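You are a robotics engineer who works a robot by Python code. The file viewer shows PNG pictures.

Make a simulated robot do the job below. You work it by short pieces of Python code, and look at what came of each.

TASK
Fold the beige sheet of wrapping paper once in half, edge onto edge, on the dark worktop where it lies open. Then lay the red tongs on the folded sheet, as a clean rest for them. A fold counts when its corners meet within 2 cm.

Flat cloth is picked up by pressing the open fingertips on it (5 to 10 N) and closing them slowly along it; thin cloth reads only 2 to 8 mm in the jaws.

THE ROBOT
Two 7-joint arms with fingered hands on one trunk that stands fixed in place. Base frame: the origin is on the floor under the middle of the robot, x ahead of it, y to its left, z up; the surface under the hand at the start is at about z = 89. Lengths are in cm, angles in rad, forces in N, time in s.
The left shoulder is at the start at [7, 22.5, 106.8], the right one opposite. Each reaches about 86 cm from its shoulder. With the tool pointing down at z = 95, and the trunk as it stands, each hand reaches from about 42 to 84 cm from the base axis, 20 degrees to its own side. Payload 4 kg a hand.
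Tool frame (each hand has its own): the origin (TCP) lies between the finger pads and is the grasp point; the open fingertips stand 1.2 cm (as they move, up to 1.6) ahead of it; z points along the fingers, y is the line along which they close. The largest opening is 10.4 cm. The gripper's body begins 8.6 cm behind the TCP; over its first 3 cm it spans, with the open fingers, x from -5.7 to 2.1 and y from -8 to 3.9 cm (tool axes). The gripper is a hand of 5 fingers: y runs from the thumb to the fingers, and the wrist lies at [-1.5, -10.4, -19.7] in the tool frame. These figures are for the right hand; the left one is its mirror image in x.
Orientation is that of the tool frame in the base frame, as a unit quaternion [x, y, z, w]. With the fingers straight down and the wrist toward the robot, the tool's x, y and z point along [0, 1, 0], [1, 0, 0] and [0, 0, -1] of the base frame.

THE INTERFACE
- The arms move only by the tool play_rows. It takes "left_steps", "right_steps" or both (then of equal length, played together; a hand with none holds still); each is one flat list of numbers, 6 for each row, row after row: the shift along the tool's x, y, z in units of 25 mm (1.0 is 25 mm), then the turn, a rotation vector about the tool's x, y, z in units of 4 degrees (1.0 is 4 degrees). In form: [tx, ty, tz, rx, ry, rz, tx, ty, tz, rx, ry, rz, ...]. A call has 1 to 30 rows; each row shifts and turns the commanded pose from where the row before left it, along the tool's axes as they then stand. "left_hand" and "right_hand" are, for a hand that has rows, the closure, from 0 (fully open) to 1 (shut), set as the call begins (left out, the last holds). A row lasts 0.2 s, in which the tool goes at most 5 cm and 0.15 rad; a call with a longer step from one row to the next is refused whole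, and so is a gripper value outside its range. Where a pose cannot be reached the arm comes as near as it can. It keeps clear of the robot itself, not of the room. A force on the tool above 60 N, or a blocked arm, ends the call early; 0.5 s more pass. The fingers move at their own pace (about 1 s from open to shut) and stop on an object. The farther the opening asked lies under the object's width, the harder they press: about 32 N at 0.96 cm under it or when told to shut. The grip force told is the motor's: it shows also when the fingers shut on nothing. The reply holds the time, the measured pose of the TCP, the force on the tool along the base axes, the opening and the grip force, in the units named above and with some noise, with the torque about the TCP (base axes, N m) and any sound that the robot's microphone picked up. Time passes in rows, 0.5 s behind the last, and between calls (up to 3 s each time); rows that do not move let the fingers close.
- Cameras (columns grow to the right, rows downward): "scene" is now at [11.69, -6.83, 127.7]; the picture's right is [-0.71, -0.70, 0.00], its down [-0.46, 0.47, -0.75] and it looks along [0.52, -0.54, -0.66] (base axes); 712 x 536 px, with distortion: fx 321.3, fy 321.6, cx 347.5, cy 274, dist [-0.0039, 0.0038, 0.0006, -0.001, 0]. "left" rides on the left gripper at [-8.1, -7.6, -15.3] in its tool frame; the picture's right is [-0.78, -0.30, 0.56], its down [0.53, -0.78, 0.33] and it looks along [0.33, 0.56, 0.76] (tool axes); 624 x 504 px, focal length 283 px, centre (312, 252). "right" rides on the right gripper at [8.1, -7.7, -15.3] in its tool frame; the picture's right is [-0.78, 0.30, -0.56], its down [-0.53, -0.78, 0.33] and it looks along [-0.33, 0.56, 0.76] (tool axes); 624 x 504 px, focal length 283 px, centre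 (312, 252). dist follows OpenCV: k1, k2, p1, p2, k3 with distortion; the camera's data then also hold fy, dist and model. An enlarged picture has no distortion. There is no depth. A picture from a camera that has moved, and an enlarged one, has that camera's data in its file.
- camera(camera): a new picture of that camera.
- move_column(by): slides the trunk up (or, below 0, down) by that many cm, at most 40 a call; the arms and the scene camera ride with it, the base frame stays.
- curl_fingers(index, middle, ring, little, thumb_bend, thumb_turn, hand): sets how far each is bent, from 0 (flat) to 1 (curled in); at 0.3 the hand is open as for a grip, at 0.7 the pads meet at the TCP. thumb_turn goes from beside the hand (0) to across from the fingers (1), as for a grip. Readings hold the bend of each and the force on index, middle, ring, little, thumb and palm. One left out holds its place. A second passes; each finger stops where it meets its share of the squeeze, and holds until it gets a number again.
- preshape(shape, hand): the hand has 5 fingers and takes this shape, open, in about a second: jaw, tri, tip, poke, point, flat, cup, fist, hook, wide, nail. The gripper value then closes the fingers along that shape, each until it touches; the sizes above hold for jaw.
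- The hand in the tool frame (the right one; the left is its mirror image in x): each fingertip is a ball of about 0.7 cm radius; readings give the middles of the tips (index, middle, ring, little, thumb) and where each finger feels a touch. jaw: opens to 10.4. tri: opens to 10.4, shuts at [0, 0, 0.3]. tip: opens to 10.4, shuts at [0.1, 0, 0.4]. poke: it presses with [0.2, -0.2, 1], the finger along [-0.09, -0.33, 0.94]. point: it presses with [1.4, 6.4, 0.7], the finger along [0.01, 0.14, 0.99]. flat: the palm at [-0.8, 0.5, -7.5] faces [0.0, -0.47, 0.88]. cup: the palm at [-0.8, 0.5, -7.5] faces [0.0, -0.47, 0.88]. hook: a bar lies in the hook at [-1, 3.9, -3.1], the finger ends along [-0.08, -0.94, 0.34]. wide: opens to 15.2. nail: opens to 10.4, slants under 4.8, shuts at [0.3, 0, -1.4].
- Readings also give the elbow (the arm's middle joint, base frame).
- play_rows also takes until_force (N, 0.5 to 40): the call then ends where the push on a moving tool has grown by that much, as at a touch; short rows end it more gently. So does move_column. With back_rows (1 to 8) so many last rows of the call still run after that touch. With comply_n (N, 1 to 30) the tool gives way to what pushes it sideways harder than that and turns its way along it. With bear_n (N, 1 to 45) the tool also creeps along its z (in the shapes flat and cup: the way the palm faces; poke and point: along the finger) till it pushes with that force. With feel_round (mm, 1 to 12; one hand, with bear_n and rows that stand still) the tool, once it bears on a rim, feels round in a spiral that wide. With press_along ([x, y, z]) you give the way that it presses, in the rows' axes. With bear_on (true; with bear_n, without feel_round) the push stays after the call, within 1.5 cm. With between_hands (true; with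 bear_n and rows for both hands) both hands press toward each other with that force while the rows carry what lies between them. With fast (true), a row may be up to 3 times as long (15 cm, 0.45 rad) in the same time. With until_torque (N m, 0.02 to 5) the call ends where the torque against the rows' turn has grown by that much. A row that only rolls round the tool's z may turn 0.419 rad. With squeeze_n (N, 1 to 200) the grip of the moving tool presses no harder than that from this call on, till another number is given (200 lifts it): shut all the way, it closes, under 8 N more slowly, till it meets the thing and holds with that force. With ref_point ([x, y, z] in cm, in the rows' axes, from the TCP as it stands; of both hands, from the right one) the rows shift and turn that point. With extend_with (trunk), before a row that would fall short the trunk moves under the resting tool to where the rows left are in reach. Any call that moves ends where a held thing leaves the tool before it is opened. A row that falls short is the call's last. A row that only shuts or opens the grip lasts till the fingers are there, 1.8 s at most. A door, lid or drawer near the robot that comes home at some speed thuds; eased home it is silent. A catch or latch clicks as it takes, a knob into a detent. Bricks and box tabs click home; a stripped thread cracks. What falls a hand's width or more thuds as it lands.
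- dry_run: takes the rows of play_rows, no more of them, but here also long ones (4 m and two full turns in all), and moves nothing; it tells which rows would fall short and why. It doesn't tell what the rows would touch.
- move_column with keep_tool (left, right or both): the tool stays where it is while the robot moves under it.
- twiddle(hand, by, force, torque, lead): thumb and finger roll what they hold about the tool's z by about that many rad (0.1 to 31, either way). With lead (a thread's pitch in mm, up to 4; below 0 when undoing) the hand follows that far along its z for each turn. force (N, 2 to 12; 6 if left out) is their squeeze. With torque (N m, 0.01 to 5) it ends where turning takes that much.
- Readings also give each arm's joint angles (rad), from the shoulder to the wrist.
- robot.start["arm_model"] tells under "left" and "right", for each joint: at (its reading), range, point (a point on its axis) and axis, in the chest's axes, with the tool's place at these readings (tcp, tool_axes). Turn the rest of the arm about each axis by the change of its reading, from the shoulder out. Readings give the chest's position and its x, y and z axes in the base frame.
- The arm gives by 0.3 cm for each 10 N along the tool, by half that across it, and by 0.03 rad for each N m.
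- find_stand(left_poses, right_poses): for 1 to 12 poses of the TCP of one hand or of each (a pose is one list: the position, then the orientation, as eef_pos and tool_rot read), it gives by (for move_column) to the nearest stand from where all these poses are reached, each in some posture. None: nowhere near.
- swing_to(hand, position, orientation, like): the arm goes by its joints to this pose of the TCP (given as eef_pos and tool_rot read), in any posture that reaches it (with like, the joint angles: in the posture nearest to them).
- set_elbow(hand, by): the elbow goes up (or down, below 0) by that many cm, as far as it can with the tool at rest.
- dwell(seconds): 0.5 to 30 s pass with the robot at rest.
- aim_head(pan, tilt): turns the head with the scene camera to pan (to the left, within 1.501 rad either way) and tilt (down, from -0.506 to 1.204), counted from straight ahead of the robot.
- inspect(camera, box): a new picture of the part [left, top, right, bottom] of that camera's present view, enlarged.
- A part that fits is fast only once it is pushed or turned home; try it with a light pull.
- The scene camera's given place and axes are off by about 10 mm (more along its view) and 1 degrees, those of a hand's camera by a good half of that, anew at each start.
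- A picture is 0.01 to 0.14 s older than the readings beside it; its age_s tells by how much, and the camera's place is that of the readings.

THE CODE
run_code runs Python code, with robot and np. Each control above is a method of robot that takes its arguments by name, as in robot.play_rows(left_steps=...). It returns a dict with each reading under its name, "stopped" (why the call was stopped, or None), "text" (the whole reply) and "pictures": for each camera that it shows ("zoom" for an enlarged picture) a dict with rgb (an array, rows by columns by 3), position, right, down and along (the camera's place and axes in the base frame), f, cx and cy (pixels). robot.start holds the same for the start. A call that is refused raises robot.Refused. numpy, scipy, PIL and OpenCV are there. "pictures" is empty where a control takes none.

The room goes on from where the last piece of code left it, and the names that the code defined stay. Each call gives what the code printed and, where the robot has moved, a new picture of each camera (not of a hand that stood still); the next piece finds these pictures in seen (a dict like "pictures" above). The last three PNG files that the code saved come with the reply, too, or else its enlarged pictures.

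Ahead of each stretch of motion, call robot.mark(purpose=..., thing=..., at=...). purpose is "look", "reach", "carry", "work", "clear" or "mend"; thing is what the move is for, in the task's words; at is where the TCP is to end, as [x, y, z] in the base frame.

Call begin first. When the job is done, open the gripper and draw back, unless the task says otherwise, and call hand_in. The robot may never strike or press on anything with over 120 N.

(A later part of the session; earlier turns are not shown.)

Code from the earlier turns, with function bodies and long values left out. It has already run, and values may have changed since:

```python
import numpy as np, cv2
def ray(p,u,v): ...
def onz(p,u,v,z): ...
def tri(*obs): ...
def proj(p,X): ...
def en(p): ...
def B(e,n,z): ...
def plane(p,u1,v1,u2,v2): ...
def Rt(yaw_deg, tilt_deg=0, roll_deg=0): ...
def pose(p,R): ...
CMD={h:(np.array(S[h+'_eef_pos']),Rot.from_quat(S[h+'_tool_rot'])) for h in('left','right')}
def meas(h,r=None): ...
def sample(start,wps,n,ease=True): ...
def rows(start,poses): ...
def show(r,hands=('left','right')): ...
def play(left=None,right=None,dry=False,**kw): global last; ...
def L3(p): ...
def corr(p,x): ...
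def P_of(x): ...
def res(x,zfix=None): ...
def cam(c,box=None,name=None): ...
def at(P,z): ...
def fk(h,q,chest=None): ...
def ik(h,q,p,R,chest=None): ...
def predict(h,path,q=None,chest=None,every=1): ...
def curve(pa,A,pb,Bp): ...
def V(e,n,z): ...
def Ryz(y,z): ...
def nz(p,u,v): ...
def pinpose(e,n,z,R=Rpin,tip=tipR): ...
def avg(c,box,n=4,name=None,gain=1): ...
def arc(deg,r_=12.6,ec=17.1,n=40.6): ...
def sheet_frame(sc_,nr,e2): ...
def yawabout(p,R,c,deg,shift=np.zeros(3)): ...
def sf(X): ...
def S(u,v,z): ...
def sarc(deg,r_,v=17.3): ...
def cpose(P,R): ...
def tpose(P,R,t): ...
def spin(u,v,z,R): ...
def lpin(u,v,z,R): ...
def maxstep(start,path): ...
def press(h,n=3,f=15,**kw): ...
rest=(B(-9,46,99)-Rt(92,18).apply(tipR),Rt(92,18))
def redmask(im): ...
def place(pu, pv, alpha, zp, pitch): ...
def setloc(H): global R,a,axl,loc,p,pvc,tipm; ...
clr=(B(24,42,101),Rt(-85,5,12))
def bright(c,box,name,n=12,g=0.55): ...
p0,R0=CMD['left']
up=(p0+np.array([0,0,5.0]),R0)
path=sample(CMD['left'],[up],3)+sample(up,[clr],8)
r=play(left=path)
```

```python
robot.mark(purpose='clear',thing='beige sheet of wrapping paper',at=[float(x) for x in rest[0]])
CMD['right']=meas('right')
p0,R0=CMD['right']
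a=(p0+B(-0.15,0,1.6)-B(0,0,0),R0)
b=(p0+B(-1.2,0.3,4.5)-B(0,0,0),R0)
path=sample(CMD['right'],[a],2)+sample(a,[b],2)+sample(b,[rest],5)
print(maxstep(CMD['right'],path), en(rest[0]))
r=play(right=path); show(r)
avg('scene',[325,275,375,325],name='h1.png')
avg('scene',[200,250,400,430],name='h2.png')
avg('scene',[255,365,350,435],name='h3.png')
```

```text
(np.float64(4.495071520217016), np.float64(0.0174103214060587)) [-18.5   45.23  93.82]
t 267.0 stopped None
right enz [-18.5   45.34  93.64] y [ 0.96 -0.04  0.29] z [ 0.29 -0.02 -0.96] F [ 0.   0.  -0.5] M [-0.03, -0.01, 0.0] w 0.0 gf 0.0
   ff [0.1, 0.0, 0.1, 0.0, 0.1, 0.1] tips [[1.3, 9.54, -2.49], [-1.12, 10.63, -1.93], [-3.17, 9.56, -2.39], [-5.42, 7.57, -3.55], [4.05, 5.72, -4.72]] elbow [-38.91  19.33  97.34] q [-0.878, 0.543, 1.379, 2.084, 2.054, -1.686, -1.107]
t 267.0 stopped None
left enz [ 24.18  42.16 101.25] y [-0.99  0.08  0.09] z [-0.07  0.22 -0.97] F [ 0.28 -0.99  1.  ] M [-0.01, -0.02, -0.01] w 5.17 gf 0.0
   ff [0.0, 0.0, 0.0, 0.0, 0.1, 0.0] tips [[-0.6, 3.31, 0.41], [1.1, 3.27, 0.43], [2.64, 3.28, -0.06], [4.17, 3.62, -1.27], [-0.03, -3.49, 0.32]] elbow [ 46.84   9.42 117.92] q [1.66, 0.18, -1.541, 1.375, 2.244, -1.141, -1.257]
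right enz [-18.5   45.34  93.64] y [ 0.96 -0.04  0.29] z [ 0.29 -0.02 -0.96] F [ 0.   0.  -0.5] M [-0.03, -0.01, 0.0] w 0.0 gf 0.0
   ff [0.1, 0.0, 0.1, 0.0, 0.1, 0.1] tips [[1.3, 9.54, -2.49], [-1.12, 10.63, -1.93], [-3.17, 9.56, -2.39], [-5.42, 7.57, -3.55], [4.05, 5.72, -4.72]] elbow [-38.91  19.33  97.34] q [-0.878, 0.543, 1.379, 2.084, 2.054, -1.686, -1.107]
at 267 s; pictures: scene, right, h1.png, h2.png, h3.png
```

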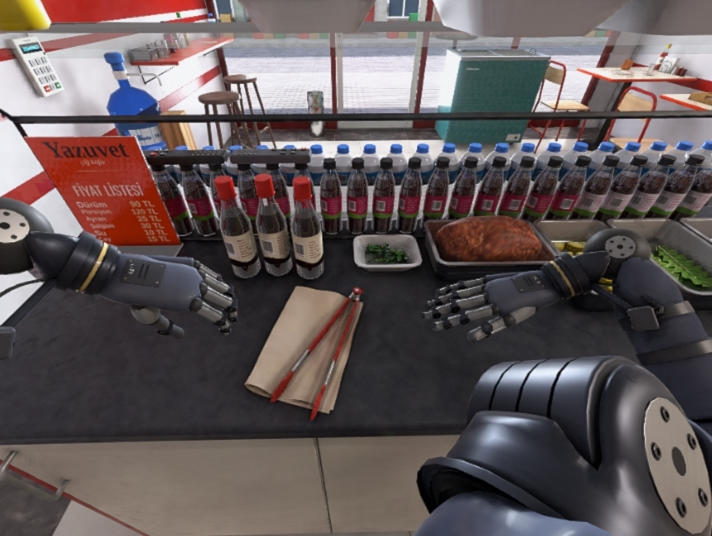

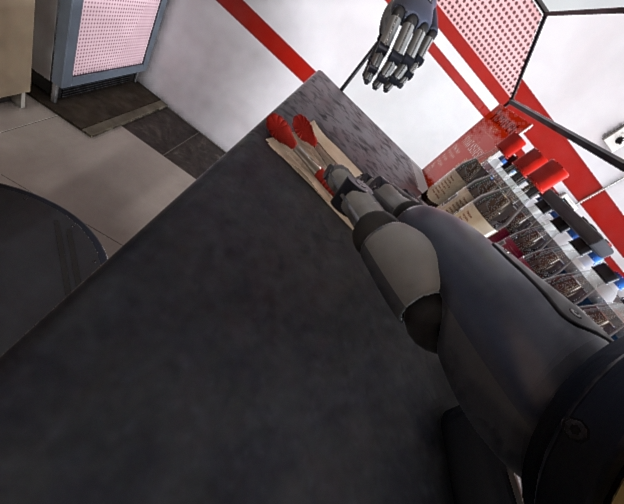

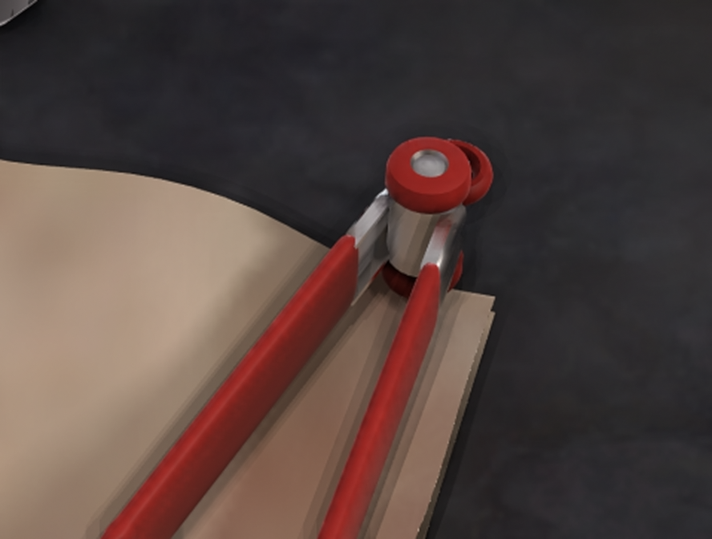

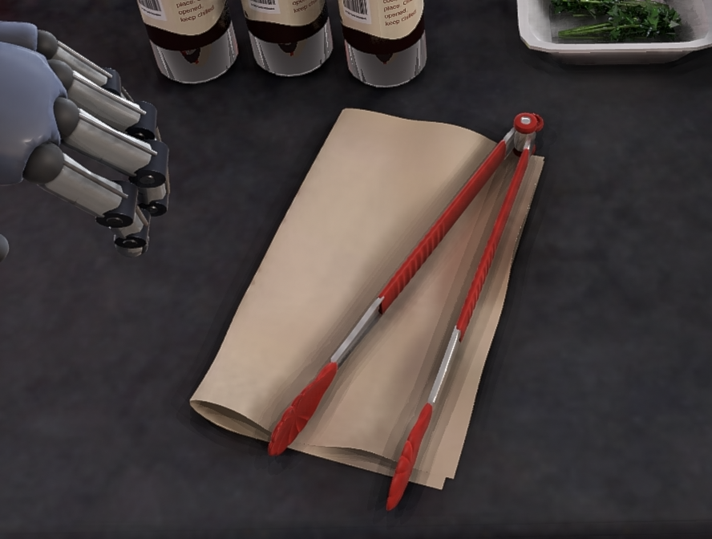

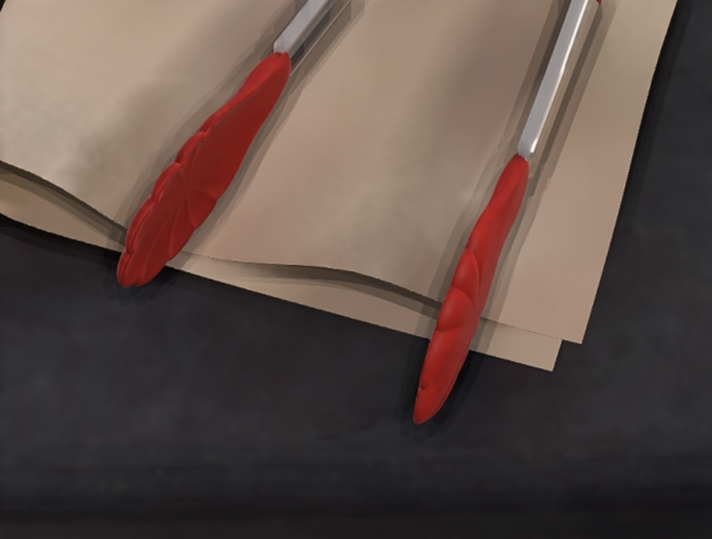

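```python
import inspect as _i
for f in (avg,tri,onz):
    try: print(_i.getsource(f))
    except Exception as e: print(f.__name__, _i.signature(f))
zs1=avg('scene',[255,365,350,435],name='h3.png')
zs2=avg('scene',[325,275,375,325],name='h1.png')
zr=avg('right',[250,110,340,200],name='h2.png')
print(type(zs1))
```

```text
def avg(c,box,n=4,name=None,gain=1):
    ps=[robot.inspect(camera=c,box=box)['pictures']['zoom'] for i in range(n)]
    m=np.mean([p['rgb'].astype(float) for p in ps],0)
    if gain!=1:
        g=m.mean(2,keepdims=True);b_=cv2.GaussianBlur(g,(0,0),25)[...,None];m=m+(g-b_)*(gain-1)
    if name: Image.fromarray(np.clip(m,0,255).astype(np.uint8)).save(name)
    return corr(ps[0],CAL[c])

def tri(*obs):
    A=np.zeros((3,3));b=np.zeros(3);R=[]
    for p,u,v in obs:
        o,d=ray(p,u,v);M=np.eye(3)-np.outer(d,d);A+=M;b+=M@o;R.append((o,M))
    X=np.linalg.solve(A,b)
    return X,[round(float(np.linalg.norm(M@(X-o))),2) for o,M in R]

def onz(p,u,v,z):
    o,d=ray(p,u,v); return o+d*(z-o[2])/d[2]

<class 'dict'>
at 267 s; pictures: h3.png, h1.png, h2.png
```

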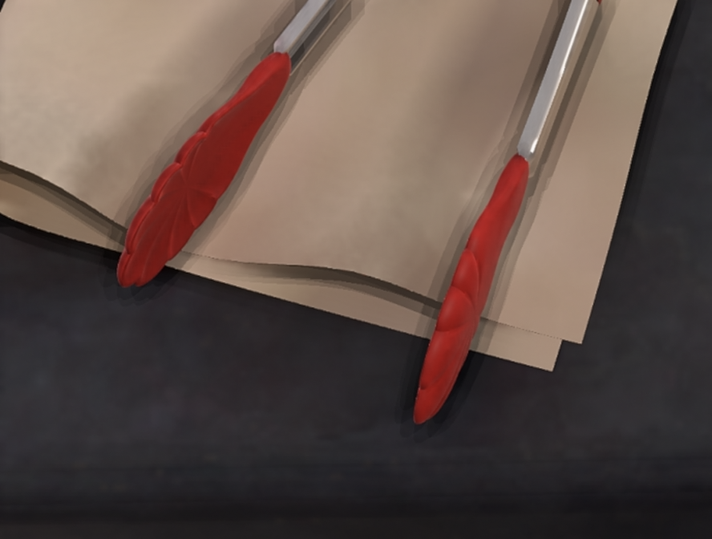

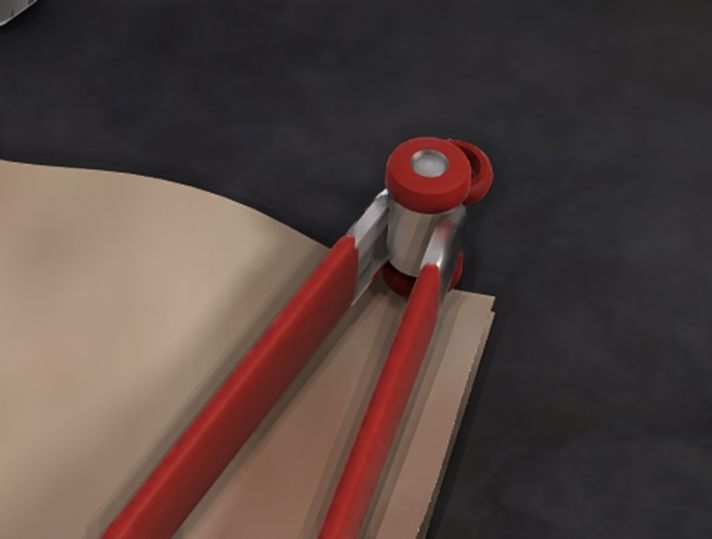

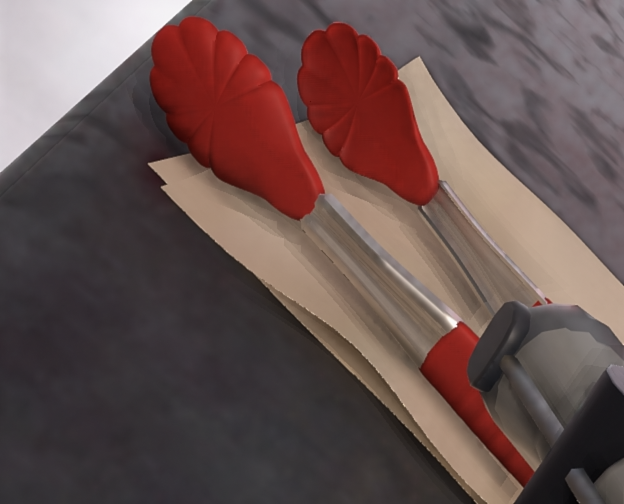

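```python
A1,e1=tri((zs1,553,371),(zr,148,164)); A2,e2=tri((zs1,582,344),(zr,161,186))
print(en(A1),e1,en(A2),e2,'near gap',np.linalg.norm(A1-A2))
print('far gap',np.linalg.norm(onz(zs2,495,296,89.6)-onz(zs2,495,312,89.4)), en(onz(zs2,495,312,89.4)))
robot.mark(purpose='clear',thing='red tongs',at=[float(x) for x in clr[0]])
CMD['left']=meas('left')
r=play(left=[CMD['left']]*2,left_hand=0.0); show(r)
avg('scene',[325,275,375,325],name='h1.png')
avg('scene',[200,250,400,430],name='h2.png')
avg('scene',[255,365,350,435],name='h3.png')
```

```text
[ 6.6  35.45 89.  ] [0.06, 0.06] [ 6.02 35.98 89.04] [0.05, 0.05] near gap 0.7878150566656901
far gap 0.30040184305101764 [ 0.33 57.74 89.4 ]
t 273.1 stopped None
left enz [ 24.15  42.08 101.25] y [-0.99  0.08  0.09] z [-0.07  0.22 -0.97] F [-0.42  0.57  0.2 ] M [-0.01, -0.03, 0.0] w 9.49 gf 0.1
   ff [0.0, 0.1, 0.1, 0.1, 0.0, 0.0] tips [[-0.57, 5.94, 0.25], [1.07, 5.96, 0.34], [2.74, 5.97, -0.01], [4.2, 5.39, -1.77], [0.01, -5.97, 0.13]] elbow [ 46.85   9.35 117.36] q [1.66, 0.182, -1.541, 1.381, 2.243, -1.138, -1.253]
t 273.1 stopped None
left enz [ 24.15  42.08 101.25] y [-0.99  0.08  0.09] z [-0.07  0.22 -0.97] F [-0.42  0.57  0.2 ] M [-0.01, -0.03, 0.0] w 9.49 gf 0.1
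   ff [0.0, 0.1, 0.1, 0.1, 0.0, 0.0] tips [[-0.57, 5.94, 0.25], [1.07, 5.96, 0.34], [2.74, 5.97, -0.01], [4.2, 5.39, -1.77], [0.01, -5.97, 0.13]] elbow [ 46.85   9.35 117.36] q [1.66, 0.182, -1.541, 1.381, 2.243, -1.138, -1.253]
right enz [-18.48  45.34  93.6 ] y [ 0.96 -0.04  0.29] z [ 0.29 -0.02 -0.96] F [-0.57 -0.71  1.2 ] M [-0.01, 0.01, -0.01] w 0.0 gf 0.0
   ff [0.0, 0.0, 0.1, 0.1, 0.0, 0.0] tips [[1.3, 9.54, -2.49], [-1.12, 10.63, -1.93], [-3.17, 9.56, -2.39], [-5.42, 7.57, -3.55], [4.05, 5.72, -4.72]] elbow [-38.91  19.33  97.34] q [-0.878, 0.543, 1.379, 2.086, 2.053, -1.686, -1.107]
at 283 s; pictures: scene, left, h1.png, h2.png, h3.png
```

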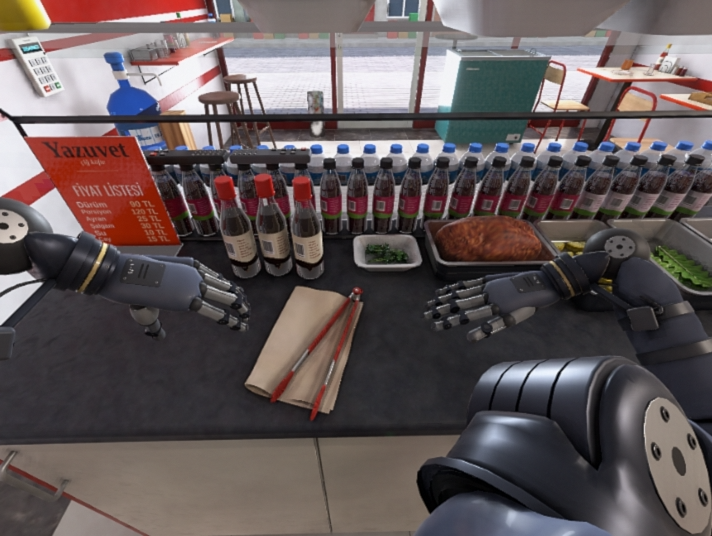

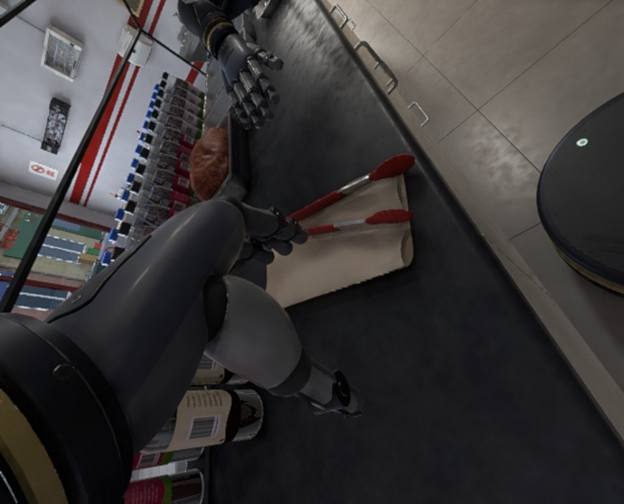

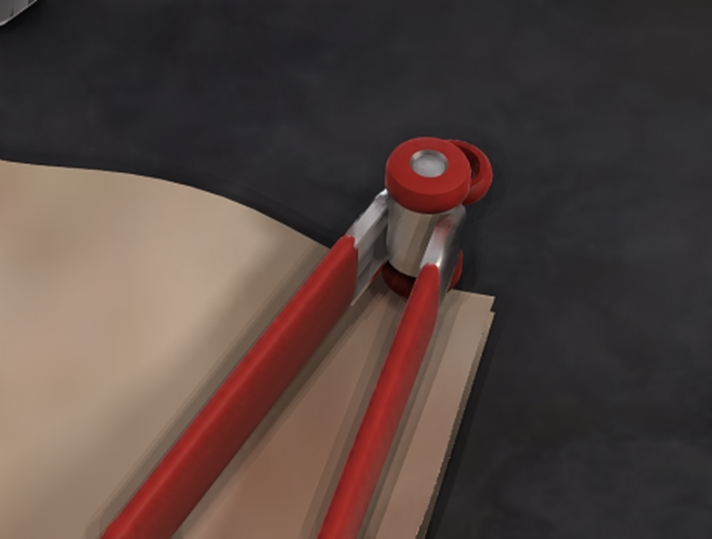

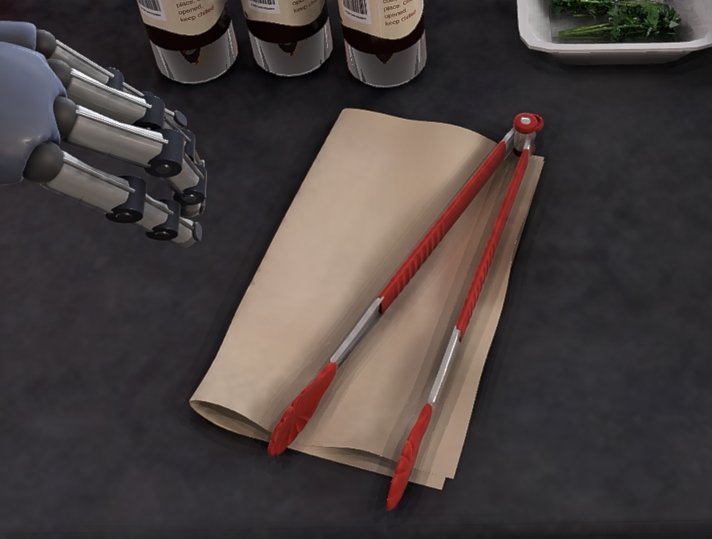

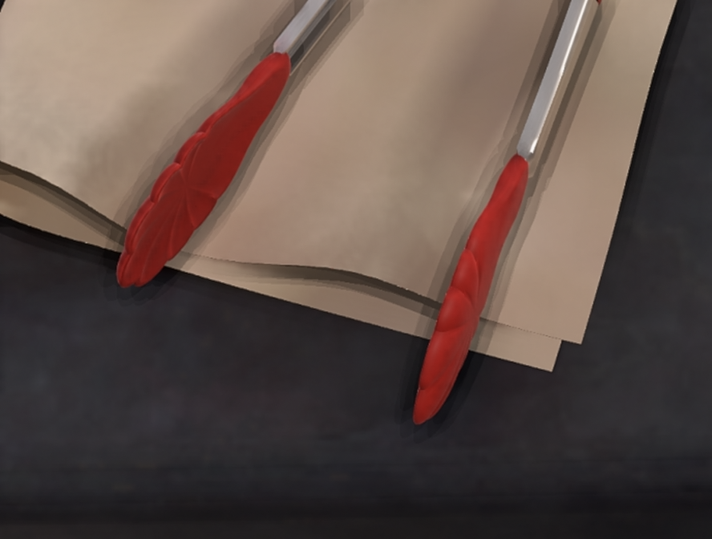

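Request:
hand_in()

```text
Handed in.
```

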